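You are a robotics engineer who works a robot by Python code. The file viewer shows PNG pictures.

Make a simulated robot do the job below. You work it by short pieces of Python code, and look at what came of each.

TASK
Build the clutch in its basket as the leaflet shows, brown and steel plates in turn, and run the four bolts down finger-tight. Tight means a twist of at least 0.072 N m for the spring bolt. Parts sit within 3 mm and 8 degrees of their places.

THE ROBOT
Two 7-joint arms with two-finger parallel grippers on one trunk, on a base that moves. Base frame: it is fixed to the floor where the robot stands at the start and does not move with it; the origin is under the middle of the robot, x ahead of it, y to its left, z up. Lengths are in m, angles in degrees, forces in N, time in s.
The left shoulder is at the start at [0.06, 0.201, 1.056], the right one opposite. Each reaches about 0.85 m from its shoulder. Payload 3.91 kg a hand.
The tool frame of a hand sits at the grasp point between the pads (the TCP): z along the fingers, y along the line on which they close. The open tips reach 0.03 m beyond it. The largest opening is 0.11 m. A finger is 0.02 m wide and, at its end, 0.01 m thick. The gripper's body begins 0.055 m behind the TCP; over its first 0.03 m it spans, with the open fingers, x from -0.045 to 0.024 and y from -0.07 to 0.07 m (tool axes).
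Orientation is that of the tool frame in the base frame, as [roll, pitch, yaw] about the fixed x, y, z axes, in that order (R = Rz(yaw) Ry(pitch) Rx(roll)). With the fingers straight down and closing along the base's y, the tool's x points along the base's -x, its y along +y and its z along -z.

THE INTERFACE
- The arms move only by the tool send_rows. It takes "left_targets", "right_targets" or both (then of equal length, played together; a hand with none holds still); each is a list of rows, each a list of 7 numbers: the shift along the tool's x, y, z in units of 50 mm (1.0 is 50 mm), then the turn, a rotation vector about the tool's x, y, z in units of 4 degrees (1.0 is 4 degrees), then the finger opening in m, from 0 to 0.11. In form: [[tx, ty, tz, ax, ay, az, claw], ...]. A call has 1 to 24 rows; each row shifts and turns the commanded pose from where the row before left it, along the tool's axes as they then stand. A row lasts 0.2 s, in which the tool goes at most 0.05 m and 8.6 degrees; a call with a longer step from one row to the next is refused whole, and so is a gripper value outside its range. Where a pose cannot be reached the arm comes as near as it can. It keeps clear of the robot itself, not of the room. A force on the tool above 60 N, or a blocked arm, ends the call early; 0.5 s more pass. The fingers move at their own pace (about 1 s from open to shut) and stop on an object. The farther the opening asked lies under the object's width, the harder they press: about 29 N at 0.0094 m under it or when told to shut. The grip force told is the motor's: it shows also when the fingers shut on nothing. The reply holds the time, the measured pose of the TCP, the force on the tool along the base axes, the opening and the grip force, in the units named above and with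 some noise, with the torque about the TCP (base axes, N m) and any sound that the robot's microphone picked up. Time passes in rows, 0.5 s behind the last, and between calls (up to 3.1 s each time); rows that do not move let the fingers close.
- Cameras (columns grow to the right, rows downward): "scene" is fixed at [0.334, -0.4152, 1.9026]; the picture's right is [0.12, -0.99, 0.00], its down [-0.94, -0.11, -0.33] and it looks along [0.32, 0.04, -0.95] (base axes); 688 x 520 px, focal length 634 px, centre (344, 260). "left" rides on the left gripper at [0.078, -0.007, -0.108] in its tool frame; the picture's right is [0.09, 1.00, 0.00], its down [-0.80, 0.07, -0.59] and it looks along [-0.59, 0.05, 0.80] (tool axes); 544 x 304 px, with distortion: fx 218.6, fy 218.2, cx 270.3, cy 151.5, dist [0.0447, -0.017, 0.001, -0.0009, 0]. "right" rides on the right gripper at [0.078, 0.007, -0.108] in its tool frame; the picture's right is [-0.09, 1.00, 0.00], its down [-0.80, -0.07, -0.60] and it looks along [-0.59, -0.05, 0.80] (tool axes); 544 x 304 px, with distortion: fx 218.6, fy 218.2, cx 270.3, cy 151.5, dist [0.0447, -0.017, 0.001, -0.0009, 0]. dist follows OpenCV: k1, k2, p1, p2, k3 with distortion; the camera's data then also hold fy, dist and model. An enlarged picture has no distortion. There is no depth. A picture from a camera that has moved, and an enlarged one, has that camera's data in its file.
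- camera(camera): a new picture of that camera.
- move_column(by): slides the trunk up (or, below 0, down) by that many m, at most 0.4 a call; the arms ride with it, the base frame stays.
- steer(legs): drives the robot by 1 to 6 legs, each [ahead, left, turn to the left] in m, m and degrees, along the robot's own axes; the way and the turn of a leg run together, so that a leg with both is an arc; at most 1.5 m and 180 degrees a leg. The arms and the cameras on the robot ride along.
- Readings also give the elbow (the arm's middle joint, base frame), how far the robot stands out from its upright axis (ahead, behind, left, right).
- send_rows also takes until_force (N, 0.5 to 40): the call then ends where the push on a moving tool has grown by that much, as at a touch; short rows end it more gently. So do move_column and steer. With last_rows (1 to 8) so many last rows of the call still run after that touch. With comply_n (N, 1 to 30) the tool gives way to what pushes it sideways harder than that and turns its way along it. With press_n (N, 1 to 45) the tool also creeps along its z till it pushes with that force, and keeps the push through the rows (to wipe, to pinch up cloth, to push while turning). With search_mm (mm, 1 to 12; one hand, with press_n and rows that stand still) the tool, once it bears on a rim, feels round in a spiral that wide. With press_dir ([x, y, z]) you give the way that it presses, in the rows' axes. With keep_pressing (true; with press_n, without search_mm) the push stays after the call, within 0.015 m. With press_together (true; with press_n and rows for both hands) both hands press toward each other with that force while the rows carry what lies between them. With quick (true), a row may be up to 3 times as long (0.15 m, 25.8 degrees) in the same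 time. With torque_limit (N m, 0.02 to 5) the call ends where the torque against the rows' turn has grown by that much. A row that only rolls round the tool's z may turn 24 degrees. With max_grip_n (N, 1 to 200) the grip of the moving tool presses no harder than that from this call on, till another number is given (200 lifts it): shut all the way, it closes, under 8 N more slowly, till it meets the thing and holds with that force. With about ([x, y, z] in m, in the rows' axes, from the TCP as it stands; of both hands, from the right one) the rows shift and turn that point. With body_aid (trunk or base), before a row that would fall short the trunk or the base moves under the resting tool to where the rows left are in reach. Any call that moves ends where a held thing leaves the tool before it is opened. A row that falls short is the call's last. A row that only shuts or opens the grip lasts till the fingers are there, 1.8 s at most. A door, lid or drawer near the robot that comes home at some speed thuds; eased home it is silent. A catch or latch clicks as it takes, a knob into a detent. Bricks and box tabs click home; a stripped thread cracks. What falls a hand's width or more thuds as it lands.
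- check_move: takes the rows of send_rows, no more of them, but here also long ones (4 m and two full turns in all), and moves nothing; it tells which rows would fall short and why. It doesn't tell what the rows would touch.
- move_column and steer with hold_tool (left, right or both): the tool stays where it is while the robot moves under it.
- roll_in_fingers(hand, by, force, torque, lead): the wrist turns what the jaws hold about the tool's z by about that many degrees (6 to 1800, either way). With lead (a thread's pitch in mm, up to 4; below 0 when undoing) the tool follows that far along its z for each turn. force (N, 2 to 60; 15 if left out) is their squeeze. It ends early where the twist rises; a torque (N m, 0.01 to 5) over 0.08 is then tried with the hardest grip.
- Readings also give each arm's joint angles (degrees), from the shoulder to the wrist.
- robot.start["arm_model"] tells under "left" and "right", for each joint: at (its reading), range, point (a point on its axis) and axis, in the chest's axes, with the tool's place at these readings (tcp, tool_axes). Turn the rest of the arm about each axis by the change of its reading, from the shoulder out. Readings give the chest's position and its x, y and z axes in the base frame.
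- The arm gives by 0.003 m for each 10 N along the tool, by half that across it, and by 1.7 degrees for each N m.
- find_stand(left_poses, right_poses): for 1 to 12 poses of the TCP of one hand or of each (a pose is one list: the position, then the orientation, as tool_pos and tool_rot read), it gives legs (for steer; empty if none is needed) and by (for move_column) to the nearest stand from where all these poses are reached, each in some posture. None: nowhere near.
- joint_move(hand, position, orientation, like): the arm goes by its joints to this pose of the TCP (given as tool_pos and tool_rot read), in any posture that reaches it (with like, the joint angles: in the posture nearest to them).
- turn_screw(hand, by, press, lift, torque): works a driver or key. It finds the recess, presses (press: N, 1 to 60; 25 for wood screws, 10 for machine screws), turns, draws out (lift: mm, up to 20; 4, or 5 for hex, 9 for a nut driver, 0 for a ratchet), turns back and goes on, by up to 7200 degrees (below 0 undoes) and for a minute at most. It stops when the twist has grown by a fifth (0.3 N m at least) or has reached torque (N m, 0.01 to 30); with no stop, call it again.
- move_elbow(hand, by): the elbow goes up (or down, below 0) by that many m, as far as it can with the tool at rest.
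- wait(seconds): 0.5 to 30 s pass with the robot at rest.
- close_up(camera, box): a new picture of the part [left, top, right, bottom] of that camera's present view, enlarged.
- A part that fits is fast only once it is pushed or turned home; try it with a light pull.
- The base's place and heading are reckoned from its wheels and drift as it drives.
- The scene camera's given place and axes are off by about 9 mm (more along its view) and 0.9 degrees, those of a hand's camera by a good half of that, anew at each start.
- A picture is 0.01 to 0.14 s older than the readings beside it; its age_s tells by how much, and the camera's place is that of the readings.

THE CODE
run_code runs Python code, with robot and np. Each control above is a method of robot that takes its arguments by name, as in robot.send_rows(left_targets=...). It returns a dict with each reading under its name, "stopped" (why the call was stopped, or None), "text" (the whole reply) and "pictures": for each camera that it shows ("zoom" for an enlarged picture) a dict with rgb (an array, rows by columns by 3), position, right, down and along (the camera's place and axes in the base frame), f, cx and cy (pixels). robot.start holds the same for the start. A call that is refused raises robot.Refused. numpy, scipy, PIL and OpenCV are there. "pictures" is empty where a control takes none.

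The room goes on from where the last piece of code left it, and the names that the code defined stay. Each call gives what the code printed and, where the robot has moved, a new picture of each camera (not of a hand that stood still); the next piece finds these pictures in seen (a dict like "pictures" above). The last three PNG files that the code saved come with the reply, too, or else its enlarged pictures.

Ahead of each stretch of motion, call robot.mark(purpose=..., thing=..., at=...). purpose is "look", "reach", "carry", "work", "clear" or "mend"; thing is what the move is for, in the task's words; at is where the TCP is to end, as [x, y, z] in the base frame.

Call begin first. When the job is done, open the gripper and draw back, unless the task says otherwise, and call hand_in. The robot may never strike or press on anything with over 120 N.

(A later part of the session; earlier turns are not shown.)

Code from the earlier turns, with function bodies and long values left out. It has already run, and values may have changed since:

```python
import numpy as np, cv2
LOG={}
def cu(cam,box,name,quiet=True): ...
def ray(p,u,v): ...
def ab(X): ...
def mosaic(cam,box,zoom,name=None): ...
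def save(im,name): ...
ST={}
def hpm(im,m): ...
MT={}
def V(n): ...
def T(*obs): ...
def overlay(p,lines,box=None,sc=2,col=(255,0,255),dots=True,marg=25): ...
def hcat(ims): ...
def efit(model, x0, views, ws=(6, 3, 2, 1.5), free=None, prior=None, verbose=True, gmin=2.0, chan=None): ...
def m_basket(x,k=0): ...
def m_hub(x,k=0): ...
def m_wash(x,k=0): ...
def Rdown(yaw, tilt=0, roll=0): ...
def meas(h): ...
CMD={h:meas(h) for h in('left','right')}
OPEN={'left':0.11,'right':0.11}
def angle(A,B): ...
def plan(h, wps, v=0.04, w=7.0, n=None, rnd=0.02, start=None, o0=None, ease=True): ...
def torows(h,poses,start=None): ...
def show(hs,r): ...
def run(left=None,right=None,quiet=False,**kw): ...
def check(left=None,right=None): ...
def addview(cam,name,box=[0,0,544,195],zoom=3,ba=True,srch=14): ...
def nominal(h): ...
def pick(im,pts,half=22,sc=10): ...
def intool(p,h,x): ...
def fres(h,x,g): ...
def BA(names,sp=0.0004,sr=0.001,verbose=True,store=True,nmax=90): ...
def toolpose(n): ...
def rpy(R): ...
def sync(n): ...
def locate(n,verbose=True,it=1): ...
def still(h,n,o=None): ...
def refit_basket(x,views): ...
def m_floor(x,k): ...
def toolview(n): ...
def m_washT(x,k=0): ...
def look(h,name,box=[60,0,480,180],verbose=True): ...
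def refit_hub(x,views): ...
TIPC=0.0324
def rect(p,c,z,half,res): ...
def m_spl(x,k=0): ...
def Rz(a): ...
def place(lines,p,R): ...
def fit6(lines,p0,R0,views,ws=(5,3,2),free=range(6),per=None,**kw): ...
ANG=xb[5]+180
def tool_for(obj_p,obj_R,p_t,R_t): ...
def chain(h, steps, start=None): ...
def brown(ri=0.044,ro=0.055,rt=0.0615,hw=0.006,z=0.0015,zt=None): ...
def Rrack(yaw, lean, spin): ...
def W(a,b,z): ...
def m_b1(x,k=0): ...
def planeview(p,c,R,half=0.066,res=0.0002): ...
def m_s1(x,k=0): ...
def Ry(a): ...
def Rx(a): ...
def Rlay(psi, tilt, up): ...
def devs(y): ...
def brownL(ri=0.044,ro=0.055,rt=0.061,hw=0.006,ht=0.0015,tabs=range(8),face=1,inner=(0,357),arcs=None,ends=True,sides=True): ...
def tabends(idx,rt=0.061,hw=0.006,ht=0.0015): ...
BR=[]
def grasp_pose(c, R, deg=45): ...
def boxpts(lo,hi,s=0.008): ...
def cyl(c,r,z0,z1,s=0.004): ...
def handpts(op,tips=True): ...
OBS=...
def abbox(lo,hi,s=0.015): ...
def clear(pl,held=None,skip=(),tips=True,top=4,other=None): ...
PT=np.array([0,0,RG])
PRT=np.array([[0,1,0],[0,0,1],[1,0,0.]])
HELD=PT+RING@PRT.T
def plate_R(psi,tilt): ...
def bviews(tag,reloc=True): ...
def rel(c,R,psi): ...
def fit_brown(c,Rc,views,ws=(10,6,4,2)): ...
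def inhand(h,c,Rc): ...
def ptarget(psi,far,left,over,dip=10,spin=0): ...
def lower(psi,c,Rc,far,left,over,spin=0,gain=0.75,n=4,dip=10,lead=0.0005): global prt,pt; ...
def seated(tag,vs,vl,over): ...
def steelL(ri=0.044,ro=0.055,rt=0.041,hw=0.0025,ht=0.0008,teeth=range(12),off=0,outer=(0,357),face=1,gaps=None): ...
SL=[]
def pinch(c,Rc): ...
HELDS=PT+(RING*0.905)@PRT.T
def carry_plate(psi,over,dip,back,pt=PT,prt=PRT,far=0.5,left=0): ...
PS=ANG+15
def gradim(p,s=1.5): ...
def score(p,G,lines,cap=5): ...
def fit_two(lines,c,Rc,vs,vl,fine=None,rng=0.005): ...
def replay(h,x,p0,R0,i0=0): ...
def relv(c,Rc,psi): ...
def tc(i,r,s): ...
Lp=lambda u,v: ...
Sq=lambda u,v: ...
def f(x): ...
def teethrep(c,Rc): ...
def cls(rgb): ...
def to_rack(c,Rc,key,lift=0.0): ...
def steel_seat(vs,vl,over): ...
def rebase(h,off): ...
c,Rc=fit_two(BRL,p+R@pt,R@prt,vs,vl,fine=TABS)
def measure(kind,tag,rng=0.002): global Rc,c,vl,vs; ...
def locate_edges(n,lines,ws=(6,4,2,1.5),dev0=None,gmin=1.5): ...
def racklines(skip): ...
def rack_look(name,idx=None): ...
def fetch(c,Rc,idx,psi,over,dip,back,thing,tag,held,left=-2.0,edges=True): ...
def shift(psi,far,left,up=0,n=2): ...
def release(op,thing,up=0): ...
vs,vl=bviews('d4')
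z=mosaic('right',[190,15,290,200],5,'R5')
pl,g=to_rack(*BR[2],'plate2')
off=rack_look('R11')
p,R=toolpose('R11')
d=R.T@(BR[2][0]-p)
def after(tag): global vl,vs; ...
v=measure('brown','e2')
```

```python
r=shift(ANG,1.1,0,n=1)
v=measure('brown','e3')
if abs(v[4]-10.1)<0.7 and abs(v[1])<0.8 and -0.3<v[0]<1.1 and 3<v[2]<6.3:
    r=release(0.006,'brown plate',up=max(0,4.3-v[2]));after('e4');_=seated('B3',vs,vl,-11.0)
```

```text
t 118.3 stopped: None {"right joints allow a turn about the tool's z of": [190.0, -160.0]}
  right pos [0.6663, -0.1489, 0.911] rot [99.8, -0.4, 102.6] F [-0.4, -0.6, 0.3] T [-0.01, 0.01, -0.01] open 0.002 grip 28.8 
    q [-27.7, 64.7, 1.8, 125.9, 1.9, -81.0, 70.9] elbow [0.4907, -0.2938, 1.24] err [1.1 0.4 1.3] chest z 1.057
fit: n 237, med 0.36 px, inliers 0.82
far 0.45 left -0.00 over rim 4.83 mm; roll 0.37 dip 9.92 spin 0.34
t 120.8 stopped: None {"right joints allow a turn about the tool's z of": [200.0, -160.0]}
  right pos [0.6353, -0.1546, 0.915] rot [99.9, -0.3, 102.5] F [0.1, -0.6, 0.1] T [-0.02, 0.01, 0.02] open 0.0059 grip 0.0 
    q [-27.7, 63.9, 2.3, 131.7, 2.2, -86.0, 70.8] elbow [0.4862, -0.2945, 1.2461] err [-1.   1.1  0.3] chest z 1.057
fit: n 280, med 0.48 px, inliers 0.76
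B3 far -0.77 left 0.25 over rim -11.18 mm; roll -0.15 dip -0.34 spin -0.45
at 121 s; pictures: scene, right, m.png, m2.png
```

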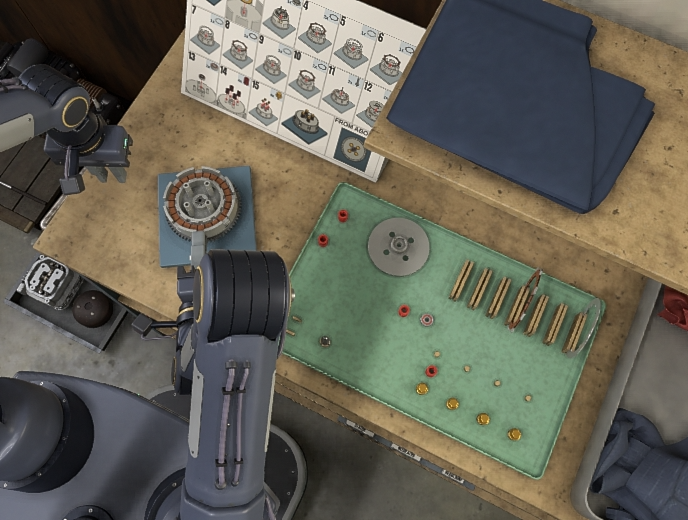

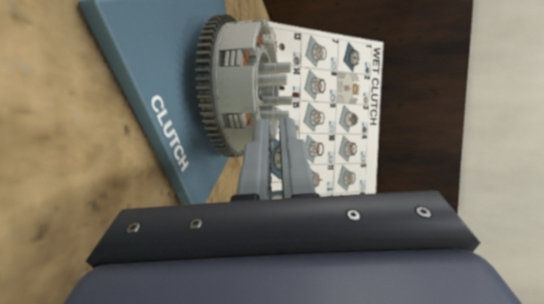

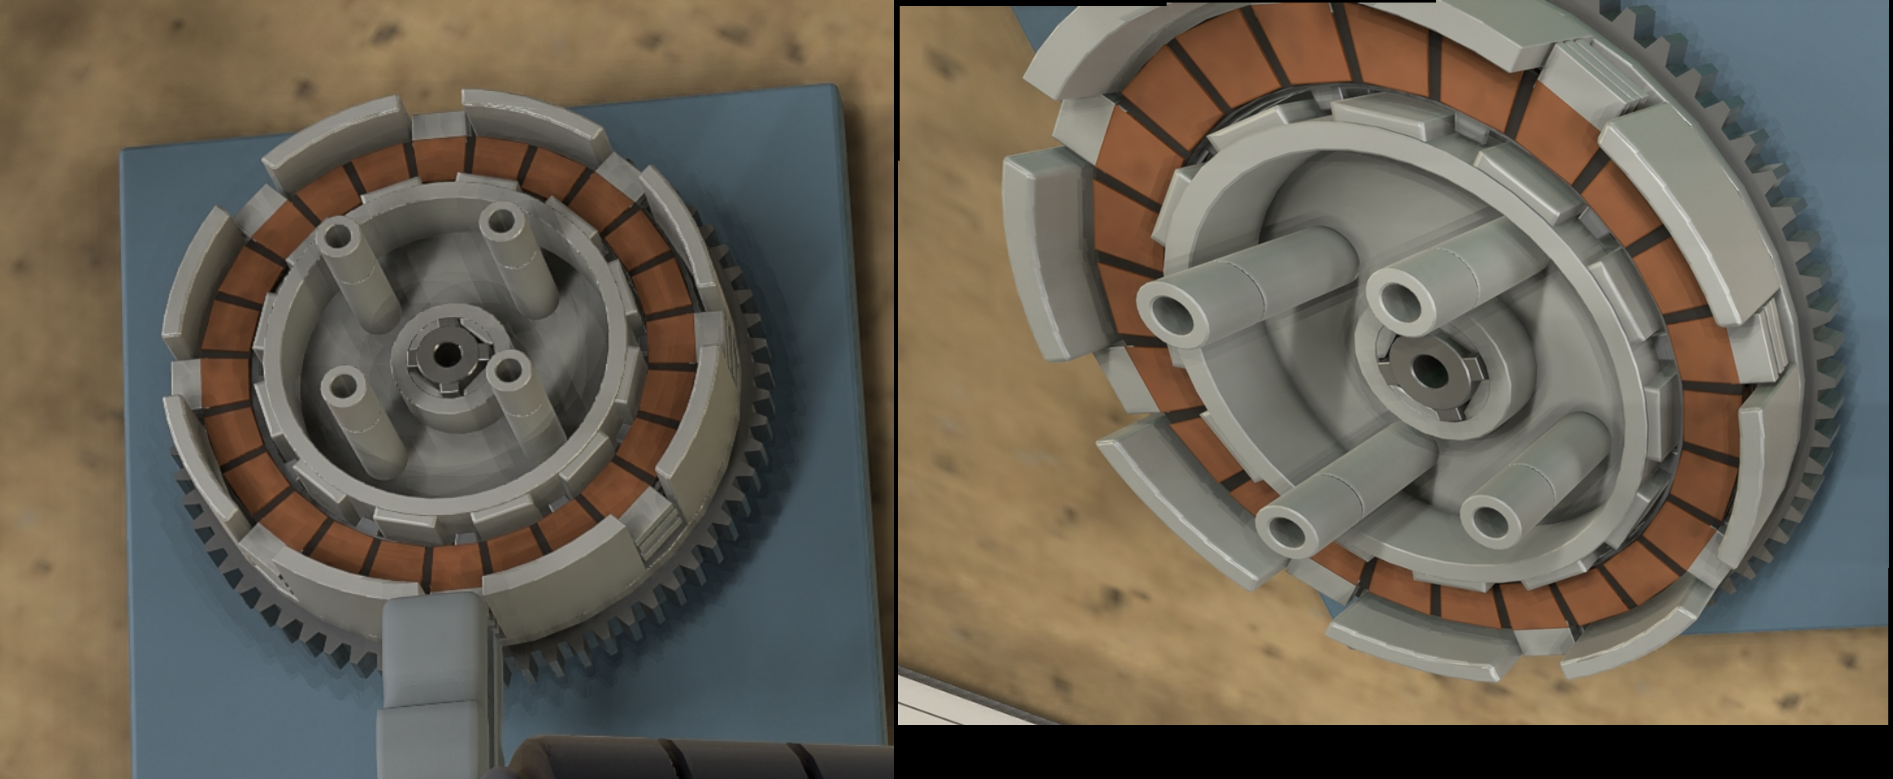

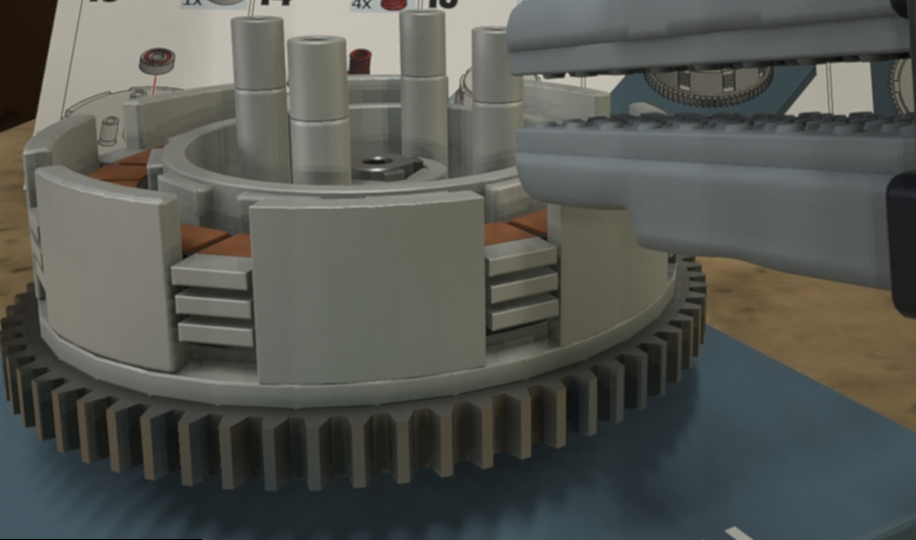

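```python
def plane_of(v,a,b):
    o,d1=ray(v,*a);_,d2=ray(v,*b);n=np.cross(d1,d2);return o,n/np.linalg.norm(n)
o1,n1=plane_of(V('S0'),(1455/0.6,545/0.6),(1303/0.6,930/0.6))
for uv in[(492,300),(540,450),(590,590)]:
    o,d=ray(V('R1'),*uv);X=o+d*((o1-o)@n1)/(d@n1);print('tub rim',ab(X))
z=cu('right',[0,0,544,304],'tmp')
for uv in[(100,385),(300,520)]: pass
save(LOG['R9']['rgb'][::2,::2],'m')
o,d=ray(V('R2'),447,458);o2,d2=ray(V('R7'),490,440);print(ab(T(('R2',447,458),('R6',440,382))[0]))
```

```text
tub rim [ 0.5812 -0.6278  0.8547]
tub rim [ 0.6911 -0.6295  0.8645]
tub rim [ 0.8505 -0.6402  0.8531]
[ 0.9742 -0.5935  0.884 ]
at 121 s; pictures: tmp.png, m.png
```

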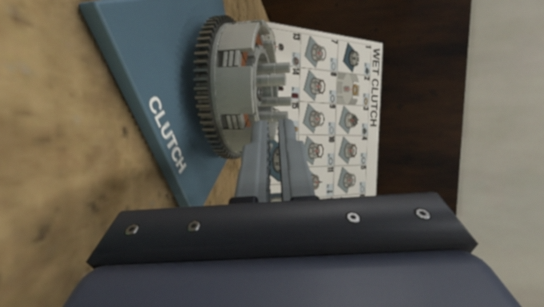

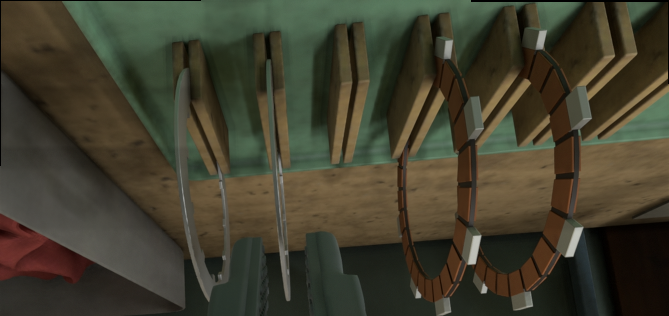

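```python
pl,g=to_rack(*SL[2],'plate6');check(right=pl)
robot.mark(purpose='reach',thing='steel plate',at=list(g))
r=run(right=pl)
off=rack_look('R13',6);p,R=toolpose('R13');d=R.T@(SL[2][0]-p);print('plate in tool',d*1e3)
save(overlay(V('R13'),racklines(6),sc=1.2),'m')
```

```text
clearance: [(('hand', 'basket'), 21, 0), (('hand', 'tub'), 28, 17), (('hand', 'bench'), 40, 0), (('hand', 'push'), 51, 4), (('hand', 'plate3'), 53, 12)]
right 18 rows: every row is in reach
t 125.4 stopped: None {"right joints allow a turn about the tool's z of": [90.0, -280.0]}
  right pos [0.525, -0.7733, 0.9456] rot [-180.0, 44.4, 159.8] F [1.2, -0.4, 0.5] T [0.0, 0.0, 0.03] open 0.0137 grip 0.0 
    q [18.3, 35.5, -41.1, 86.0, -104.3, -41.0, 77.2] elbow [0.3333, -0.4886, 1.2957] err [ 1.7 -2.4 -0.6] chest z 1.0565
fit: n 151, med 0.35 px, inliers 0.71
R13 dev [-0.34 -1.51 -1.43 -4.4   1.17  8.23] tool [ 526.23 -772.68  944.06] [-179.72   44.41  160.45]
true - cmd [ 2.8922 -1.8102 -2.1204] [-0.067   0.2144  0.2417]
plate in tool [ 0.5899  0.5935 94.55  ]
at 125 s; pictures: scene, right, m.png
```

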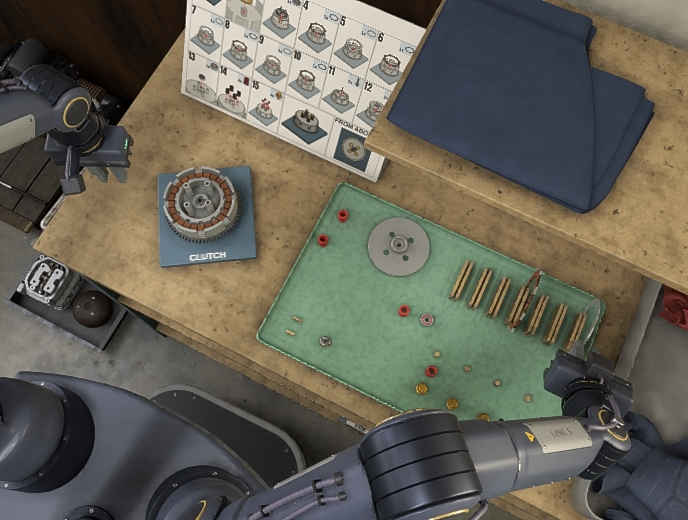

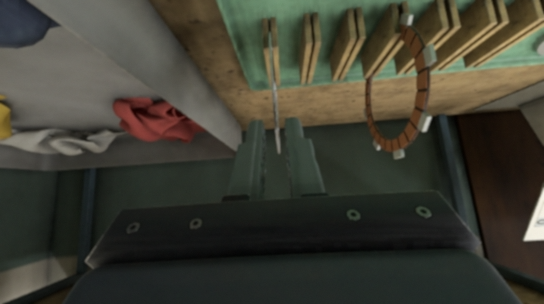

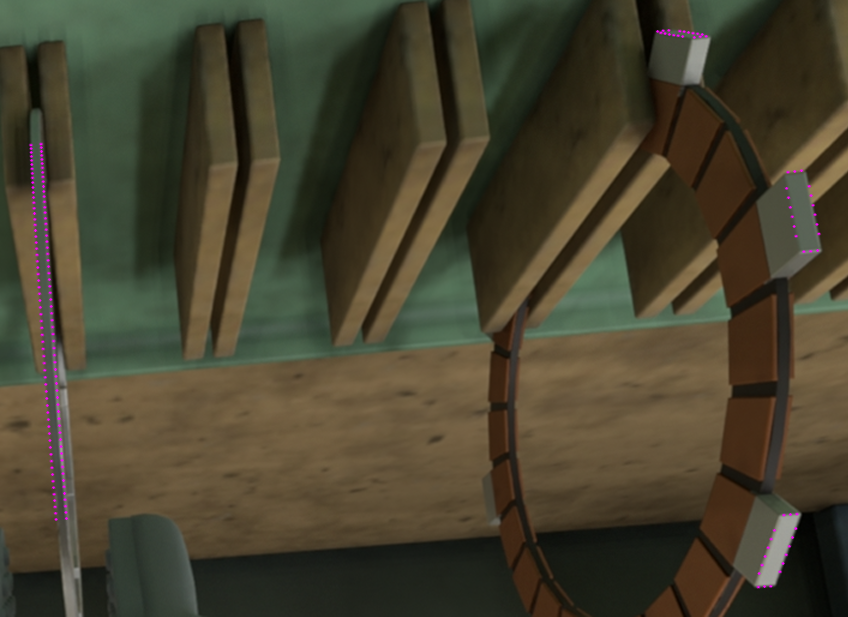

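```python
rebase('right',np.array([0.0016,-0.002,-0.0022]))
r=pinch(*SL[2]);OBS.pop('plate6')
assert ST['right_opening']>0.0002 and ST['right_grasp_force']>20
pt,prt=PT,PRT
pl=carry_plate(PS,17.5,11.5,True,left=-2.5);clear(pl,HELDS,top=6,other='left');check(right=pl)
robot.mark(purpose='carry',thing='steel plate',at=list(pl[-1][0]-[0,0,0.014]))
r=run(right=pl)
v=measure('steel','f1',rng=0.005)
```

```text
t 126.8 stopped: None {'left_mean force': [0.23, 0.18, -0.39], 'right_mean force': [-0.65, -1.06, -0.24], "right joints allow a turn about the tool's z of": [90.0, -280.0]}
  right pos [0.5384, -0.7743, 0.9327] rot [-179.9, 44.2, 159.9] F [-1.2, -1.1, 0.8] T [-0.05, 0.09, -0.04] open 0.001 grip 28.7 
    q [18.7, 38.0, -40.2, 84.2, -103.1, -40.1, 77.2] elbow [0.3428, -0.4938, 1.2828] err [0.6 1.9 2.2] chest z 1.0565
clearance: [(('held', 'rack6'), 1, 0), (('held', 'basket'), 5, 22), (('held', 'posts'), 7, 22), (('held', 'bench'), 11, 0), (('hand', 'basket'), 16, 22), (('hand', 'posts'), 17, 22)]
right 23 rows: every row is in reach
t 132.4 stopped: None {"right joints allow a turn about the tool's z of": [220.0, -180.0]}
  right pos [0.6715, -0.1648, 0.926] rot [101.6, -0.2, 117.6] F [-0.3, -0.2, -0.2] T [-0.04, 0.04, -0.01] open 0.0009 grip 28.9 
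    q [-26.5, 56.7, -10.1, 125.6, -24.0, -69.4, 82.7] elbow [0.4656, -0.3138, 1.2737] err [-0.2  2.   2.7] chest z 1.0556
fit: n 779, med 0.33 px, inliers 0.84
far 0.90 left 1.69 over rim 16.56 mm; roll 0.09 dip 11.90 spin -0.54
at 132 s; pictures: scene, right, m.png
```

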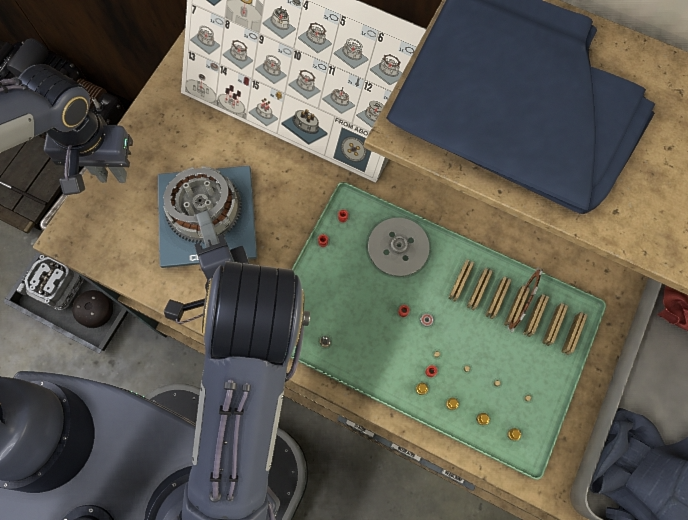

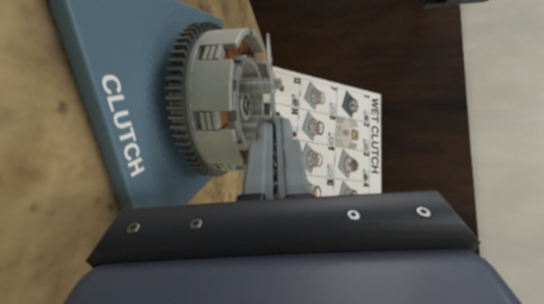

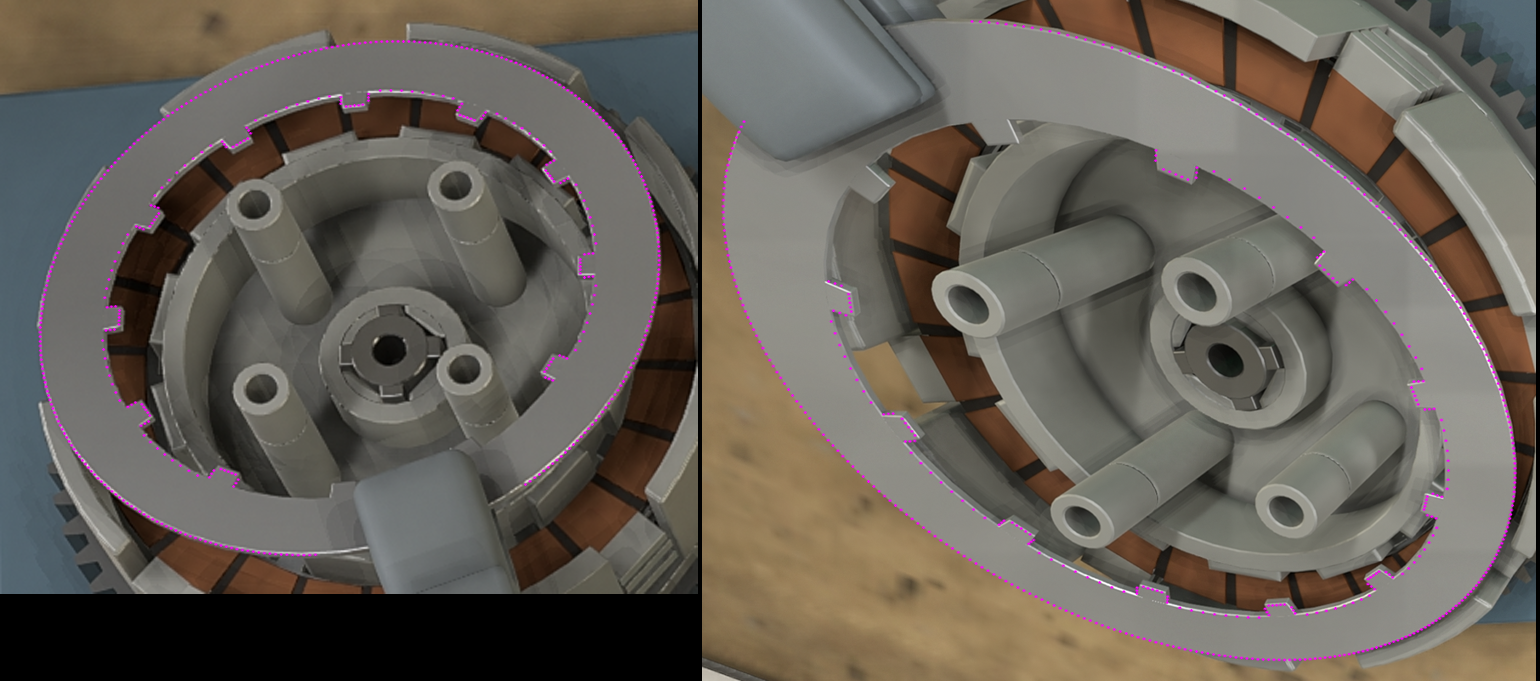

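```python
r=lower(PS,c,Rc,0.85,-0.3,3.6,gain=0.8,n=4,dip=11.7,lead=0.002)
v=measure('steel','f2')
if abs(v[4]-11.7)<0.7 and abs(v[1]+0.3)<0.8 and -0.1<v[0]<1.6 and 2.0<v[2]<4.6:
    r=release(0.005,'steel plate',up=max(0,3.2-v[2]));after('f3');_=steel_seat(vs,vl,-8.8)
```

```text
t 133.8 stopped: None {"right joints allow a turn about the tool's z of": [220.0, -180.0]}
  right pos [0.6723, -0.1661, 0.9137] rot [101.6, -0.3, 118.1] F [-0.6, -0.1, -0.6] T [-0.01, 0.03, -0.03] open 0.0009 grip 28.8 
    q [-26.1, 59.2, -11.1, 124.3, -25.3, -70.9, 83.3] elbow [0.4748, -0.31, 1.2627] err [-0.4  2.7  3.6] chest z 1.0569
fit: n 792, med 0.36 px, inliers 0.83
far 1.82 left 0.61 over rim 4.70 mm; roll 0.12 dip 11.97 spin -0.00
at 134 s; pictures: scene, right, m.png
```

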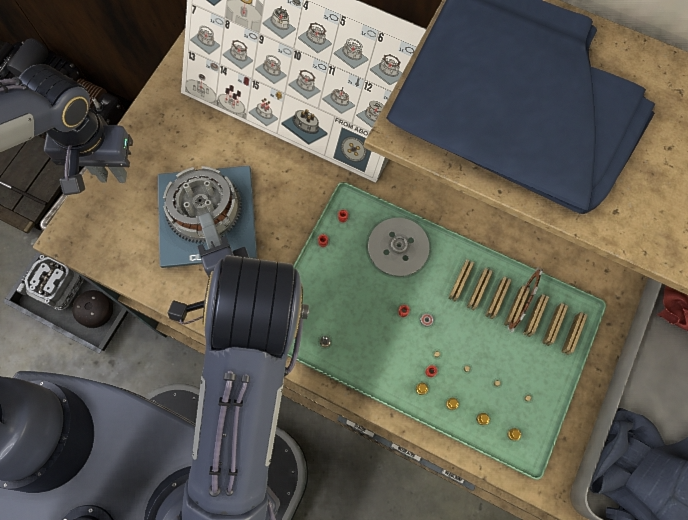

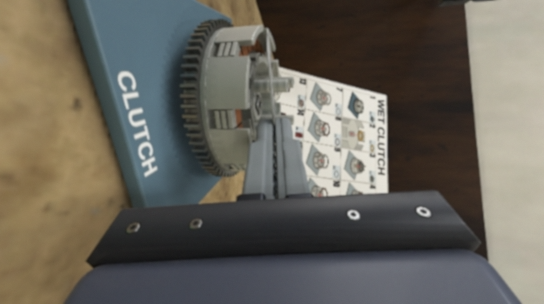

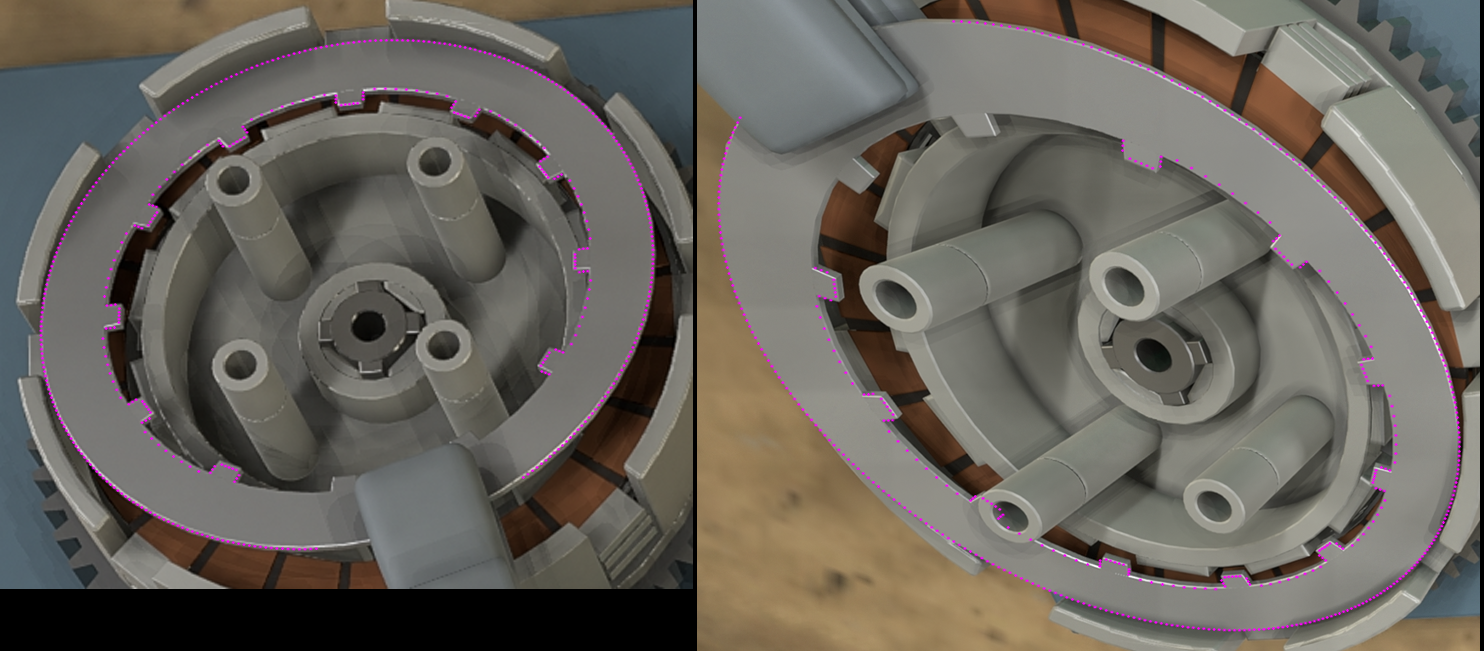

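```python
r=shift(PS,-1.0,-0.85,-1.1,n=1)
v=measure('steel','f3')
if abs(v[4]-11.9)<0.7 and abs(v[1]+0.3)<0.8 and -0.1<v[0]<1.6 and 2.0<v[2]<4.6:
    r=release(0.005,'steel plate',up=max(0,3.2-v[2]));after('f4');_=steel_seat(vs,vl,-8.8)
```

```text
t 134.5 stopped: None {"right joints allow a turn about the tool's z of": [220.0, -190.0]}
  right pos [0.672, -0.1668, 0.9127] rot [101.6, -0.1, 118.0] F [0.5, 0.4, -0.2] T [-0.01, 0.04, 0.0] open 0.0009 grip 28.6 
    q [-25.8, 59.4, -11.2, 124.4, -25.6, -71.1, 83.2] elbow [0.4757, -0.3117, 1.261] err [-0.2  3.2  3.7] chest z 1.0568
fit: n 789, med 0.33 px, inliers 0.83
far 0.30 left -0.67 over rim 3.11 mm; roll 0.08 dip 11.98 spin -0.01
t 137.1 stopped: None {"right joints allow a turn about the tool's z of": [220.0, -190.0]}
  right pos [0.646, -0.182, 0.9185] rot [101.3, -0.1, 118.0] F [0.8, -0.2, -0.4] T [0.02, 0.0, -0.02] open 0.0058 grip 0.0 
    q [-24.0, 57.5, -12.1, 129.7, -27.8, -75.1, 81.6] elbow [0.4704, -0.3222, 1.2662] err [-0.2  1.8  3.5] chest z 1.0569
fit: n 284, med 0.34 px, inliers 0.86
steel far 0.34 left -0.40 over rim -5.12 mm; roll 1.87 dip 3.63 spin 0.13
at 137 s; pictures: scene, right, m.png, m2.png
```

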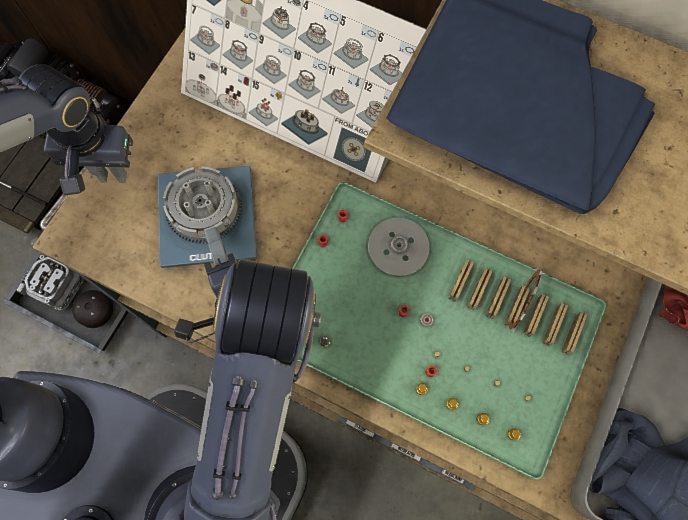

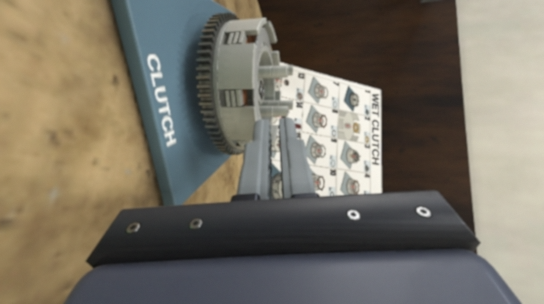

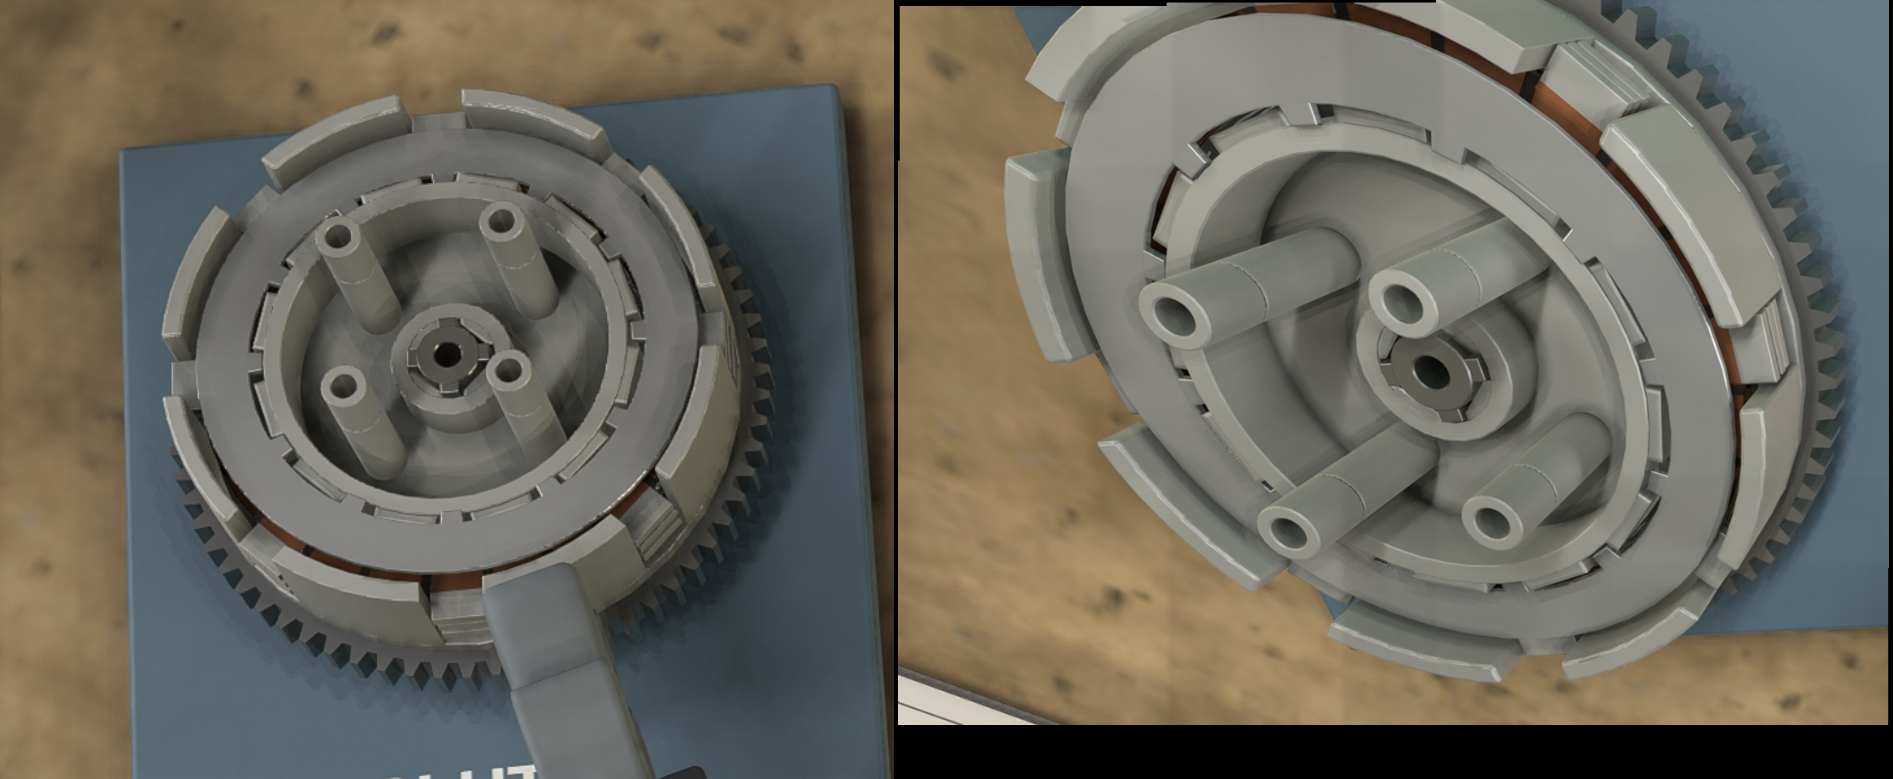

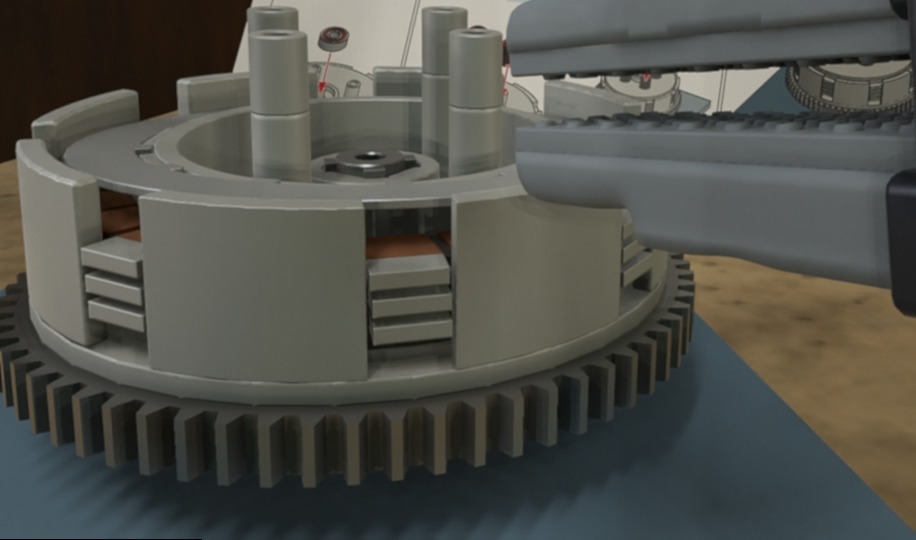

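```python
p,R=CMD['right'];OFF=R@(pt-PT);print(OFF*1e3)
c,Rc=ptarget(PS,0.34,-0.4,-5.12,3.63)
Rm=Rlay(PS,30,1);tipc=np.array([0,-(0.003+0.009),TIPC-0.001])
cp=c+Rc@np.array([-0.0485,0.002,0.0008]);tp=cp-Rm@tipc-OFF
robot.mark(purpose='mend',thing='steel plate',at=list(tp))
pl=plan('right',[(tp+[0,0,0.008]-0.004*Rz(PS)[:,0],Rm,None),(tp+[0,0,0.002],Rm,None)],v=0.015,w=6)
clear(pl,top=3,other='left')
r=run(right=pl,quiet=True);e0=meas('right')[0]-CMD['right'][0]
q=CMD['right'][0];d=Rz(PS)@np.array([-0.002,0.0008,0])
r=run(right=still('right',3)+chain('right',[(q+d,Rm,None,4)]),press_n=3,press_dir=[float(x) for x in Rm.T@[0,0,-1.]])
CMD['right']=(np.r_[(q+d)[:2],meas('right')[0][2]-e0[2]-0.0005],Rm);print('sank',(q[2]-CMD['right'][0][2])*1e3)
after('f5');_=steel_seat(vs,vl,-8.8)
```

```text
[-1.6173  3.8848 -0.9475]
clearance: [(('hand', 'basket'), 0, 5), (('hand', 'posts'), 9, 5), (('hand', 'bench'), 39, 0)]
t 140.2 stopped: None {"right joints allow a turn about the tool's z of": [230.0, -200.0]}
  right pos [0.6748, -0.162, 0.9168] rot [120.1, -0.1, 117.6] F [0.4, 0.4, 4.2] T [0.01, -0.04, 0.03] open 0.0052 grip 0.2 
    q [-32.8, 48.9, -11.6, 122.7, -21.0, -40.5, 86.9] elbow [0.4271, -0.3018, 1.3128] err [0. 0. 0.] chest z 1.0569
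sank 5.299999999999971
fit: n 259, med 0.27 px, inliers 0.80
steel far 0.30 left -0.44 over rim -8.93 mm; roll 0.18 dip 0.58 spin -0.03
at 140 s; pictures: scene, right, m.png, m2.png
```

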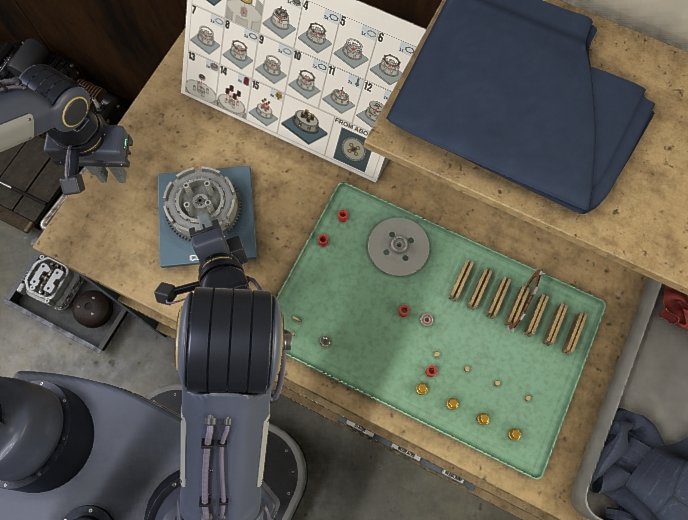

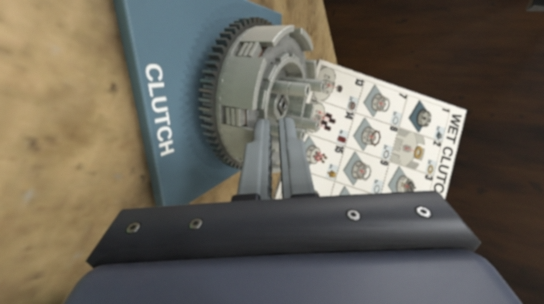

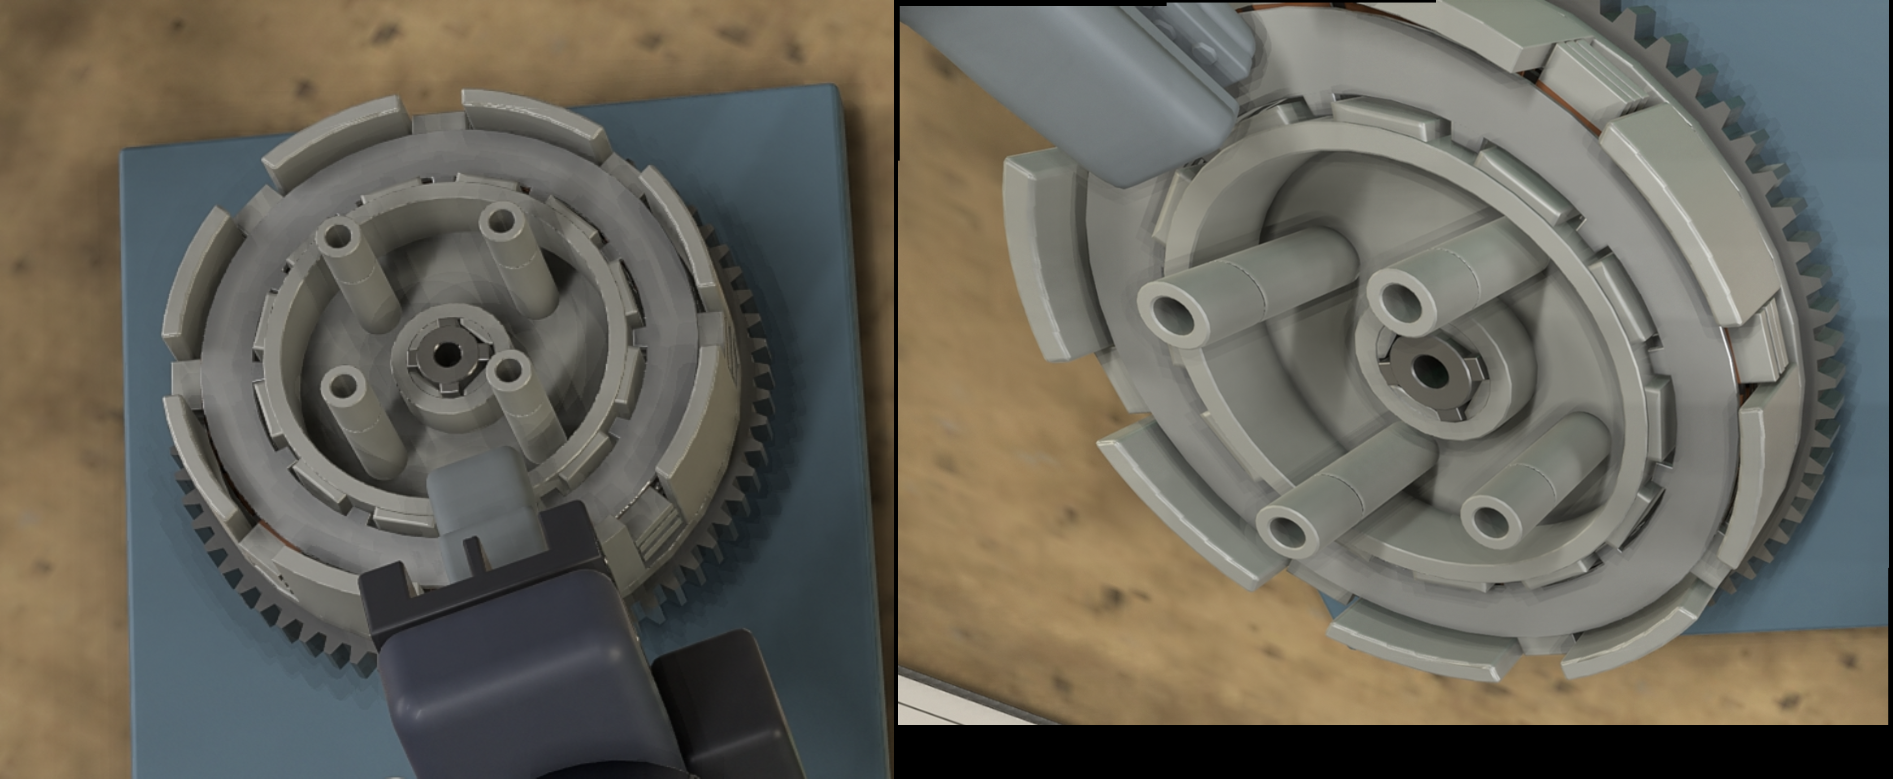

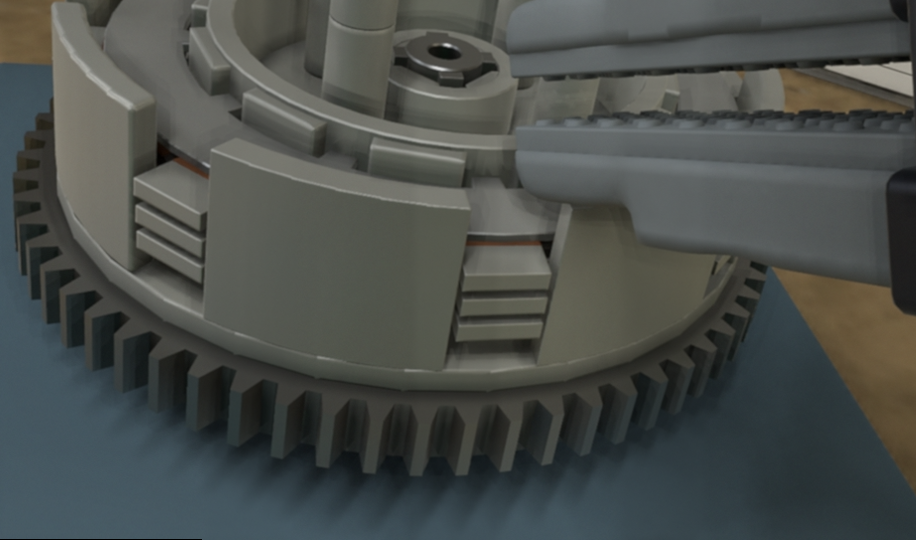

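```python
OFFR=np.array([-0.001,0.001,0.001])
pl,g=to_rack(*BR[3],'plate3',lift=0.02);check(right=pl)
robot.mark(purpose='reach',thing='brown plate',at=list(g))
r=run(right=pl)
off=rack_look('R15');p,R=toolpose('R15');d=R.T@(BR[3][0]-p);print('plate in tool',d*1e3)
assert len(MT['R15'])>12 and abs(d[1])<0.005
rebase('right',off*0.9)
pt,prt=fetch(*BR[3],3,ANG,16,10,False,'brown plate','16',HELD,edges=False,left=-2.8)
v=measure('brown','g1',rng=0.005)
```

```text
clearance: [(('hand', 'basket'), 9, 0), (('hand', 'posts'), 18, 0)]
right 16 rows: every row is in reach
t 144.3 stopped: None {"right joints allow a turn about the tool's z of": [100.0, -290.0]}
  right pos [0.5597, -0.6701, 0.9512] rot [-179.8, 44.9, 160.5] F [0.7, -0.8, -0.4] T [0.05, 0.0, 0.03] open 0.0136 grip 0.0 
    q [23.7, 23.6, -14.2, 103.9, -105.3, -17.2, 71.3] elbow [0.2719, -0.4716, 1.3283] err [0.1 3.2 0.6] chest z 1.0564
R15 n 62 dev [-1.72 -1.36 -0.45 -0.59  1.17  2.09] sd [0.07 0.13 0.07 0.22 0.27 0.36] tool [ 558.23 -670.06  949.12] [-179.81   44.86  160.45]
true - cmd [-1.3179  3.2541 -1.484 ] [0.2417 0.2939 0.0977]
plate in tool [-3.1138 -2.2968 97.3869]
t 145.7 stopped: None {'left_mean force': [0.47, -0.34, -0.25], 'right_mean force': [-0.11, 0.11, 0.51], "right joints allow a turn about the tool's z of": [100.0, -290.0]}
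  right pos [0.5751, -0.6777, 0.9383] rot [-179.9, 44.7, 160.3] F [-0.4, 0.4, 0.4] T [0.02, -0.03, -0.02] open 0.0024 grip 28.5 
    q [23.8, 27.3, -13.8, 100.6, -104.5, -17.1, 71.4] elbow [0.2861, -0.4837, 1.3177] err [ 1.9 -0.   2.2] chest z 1.0565
R16 n 33 dev [-1.73  0.23 -1.71 -0.71 -1.04  1.98] sd [0.12 0.19 0.09 0.32 0.44 0.66] tool [ 573.79 -678.3   937.05] [-179.99   44.7   160.37]
true - cmd [ 0.5634 -0.6371  0.9487] [0.4148 0.4085 0.1405]
in hand [ 0.4975  0.     76.5465] spin -0.5243225515549209
clearance: [(('held', 'rack3'), 1, 0), (('held', 'basket'), 4, 18), (('held', 'posts'), 11, 18), (('hand', 'basket'), 14, 18), (('held', 'bench'), 14, 0), (('hand', 'posts'), 21, 18)]
right 19 rows: every row is in reach
t 150.6 stopped: None {"right joints allow a turn about the tool's z of": [200.0, -170.0]}
  right pos [0.6646, -0.1519, 0.9231] rot [100.1, -0.4, 103.0] F [0.7, 0.0, 0.6] T [-0.03, 0.07, 0.01] open 0.0024 grip 29.0 
    q [-25.7, 61.9, 4.0, 127.5, 1.4, -79.3, 68.8] elbow [0.4828, -0.3073, 1.2519] err [ 0.3 -1.5  3.2] chest z 1.0557
fit: n 231, med 0.28 px, inliers 0.90
far -3.14 left -1.39 over rim 16.89 mm; roll 0.29 dip 10.00 spin 0.34
at 151 s; pictures: scene, right, m.png
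```

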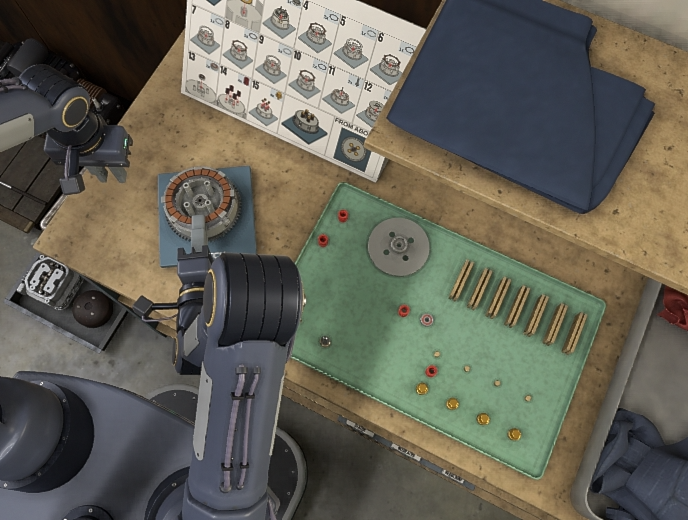

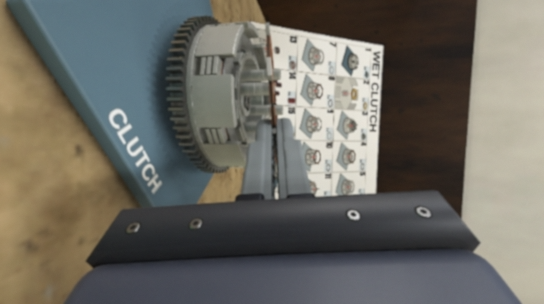

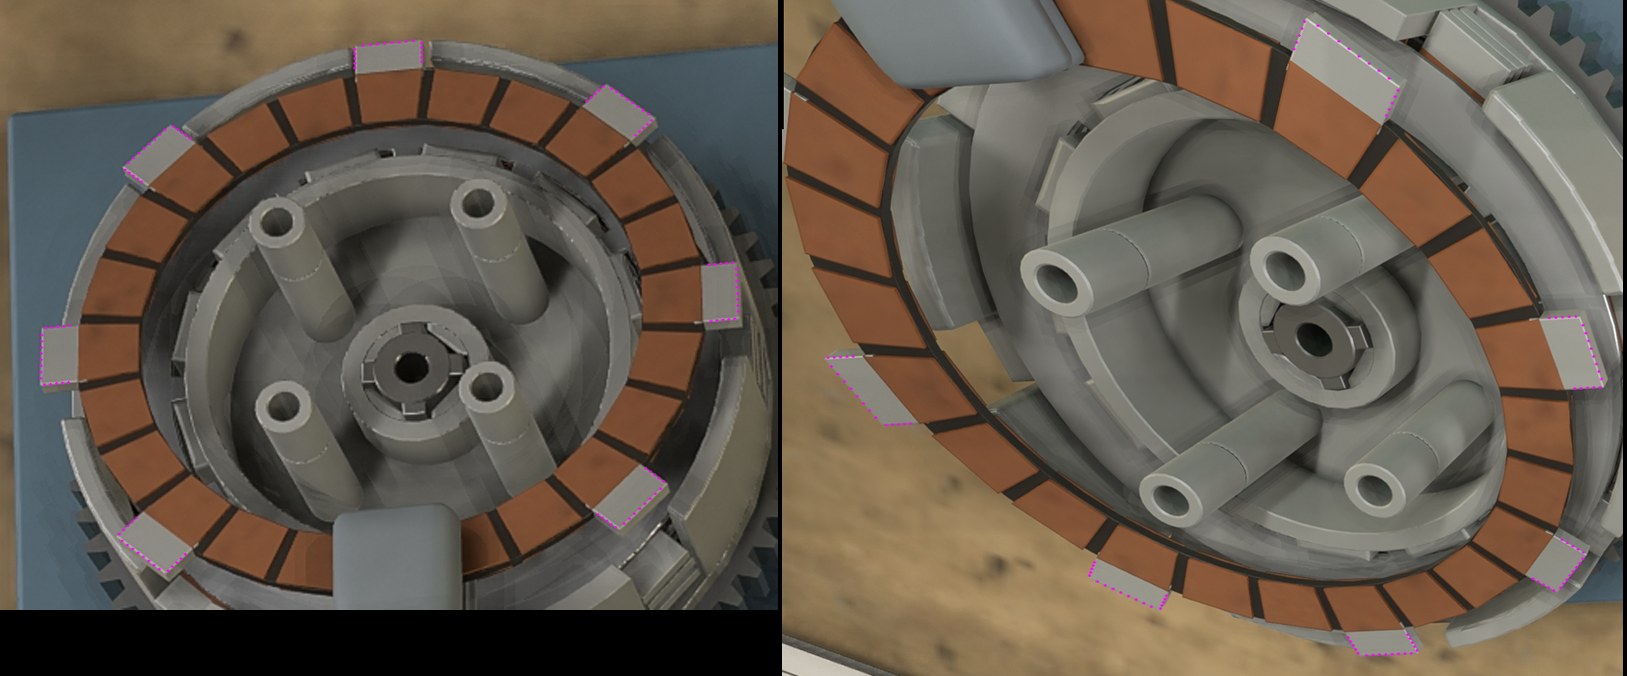

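```python
r=lower(ANG,c,Rc,0.4,0,13.3,gain=0.95,n=1,lead=0.0015)
v=measure('brown','g2')
if abs(v[1])<1.2 and abs(v[0]-0.4)<1.3:
    r=lower(ANG,c,Rc,0.4,0,4.6,gain=0.7);v=measure('brown','g3')
    if abs(v[4]-10)<0.7 and abs(v[1])<0.7 and -0.2<v[0]<1.0 and 3<v[2]<6.0:
        r=release(0.0062,'brown plate',up=max(0,4.3-v[2]));after('g4');_=seated('B4',vs,vl,-6.5)
```

```text
t 151.5 stopped: None {"right joints allow a turn about the tool's z of": [200.0, -170.0]}
  right pos [0.6676, -0.1495, 0.9197] rot [100.3, 0.1, 103.1] F [-0.2, -0.3, 0.3] T [0.01, 0.04, 0.0] open 0.0024 grip 29.3 
    q [-25.9, 62.8, 4.0, 126.5, 1.6, -79.1, 68.3] elbow [0.4871, -0.3042, 1.2456] err [ 0.4 -1.5  3.4] chest z 1.0557
fit: n 245, med 0.41 px, inliers 0.88
far 0.56 left -0.19 over rim 12.35 mm; roll -0.05 dip 9.99 spin 0.31
t 152.7 stopped: None {"right joints allow a turn about the tool's z of": [190.0, -170.0]}
  right pos [0.6657, -0.1492, 0.9118] rot [100.3, 0.1, 103.1] F [0.1, 0.5, -0.1] T [0.01, 0.03, 0.0] open 0.0024 grip 28.8 
    q [-25.7, 64.3, 3.8, 126.0, 1.3, -80.1, 68.4] elbow [0.4915, -0.3036, 1.2431] err [-1.3 -1.6  3.2] chest z 1.0557
fit: n 245, med 0.36 px, inliers 0.89
far 0.18 left 0.65 over rim 5.35 mm; roll -0.19 dip 10.00 spin 0.21
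t 155.3 stopped: None {"right joints allow a turn about the tool's z of": [200.0, -170.0]}
  right pos [0.6389, -0.1538, 0.9165] rot [100.4, 0.2, 102.5] F [-0.5, 0.4, 0.2] T [0.01, -0.01, 0.0] open 0.0059 grip 0.0 
    q [-25.8, 63.8, 4.4, 131.4, 2.3, -85.1, 68.1] elbow [0.4876, -0.3047, 1.2415] err [0.8 0.3 2.7] chest z 1.0557
fit: n 283, med 0.35 px, inliers 0.80
B4 far -0.24 left 0.27 over rim -6.74 mm; roll -0.18 dip -0.29 spin 0.36
at 155 s; pictures: scene, right, m.png, m2.png
```

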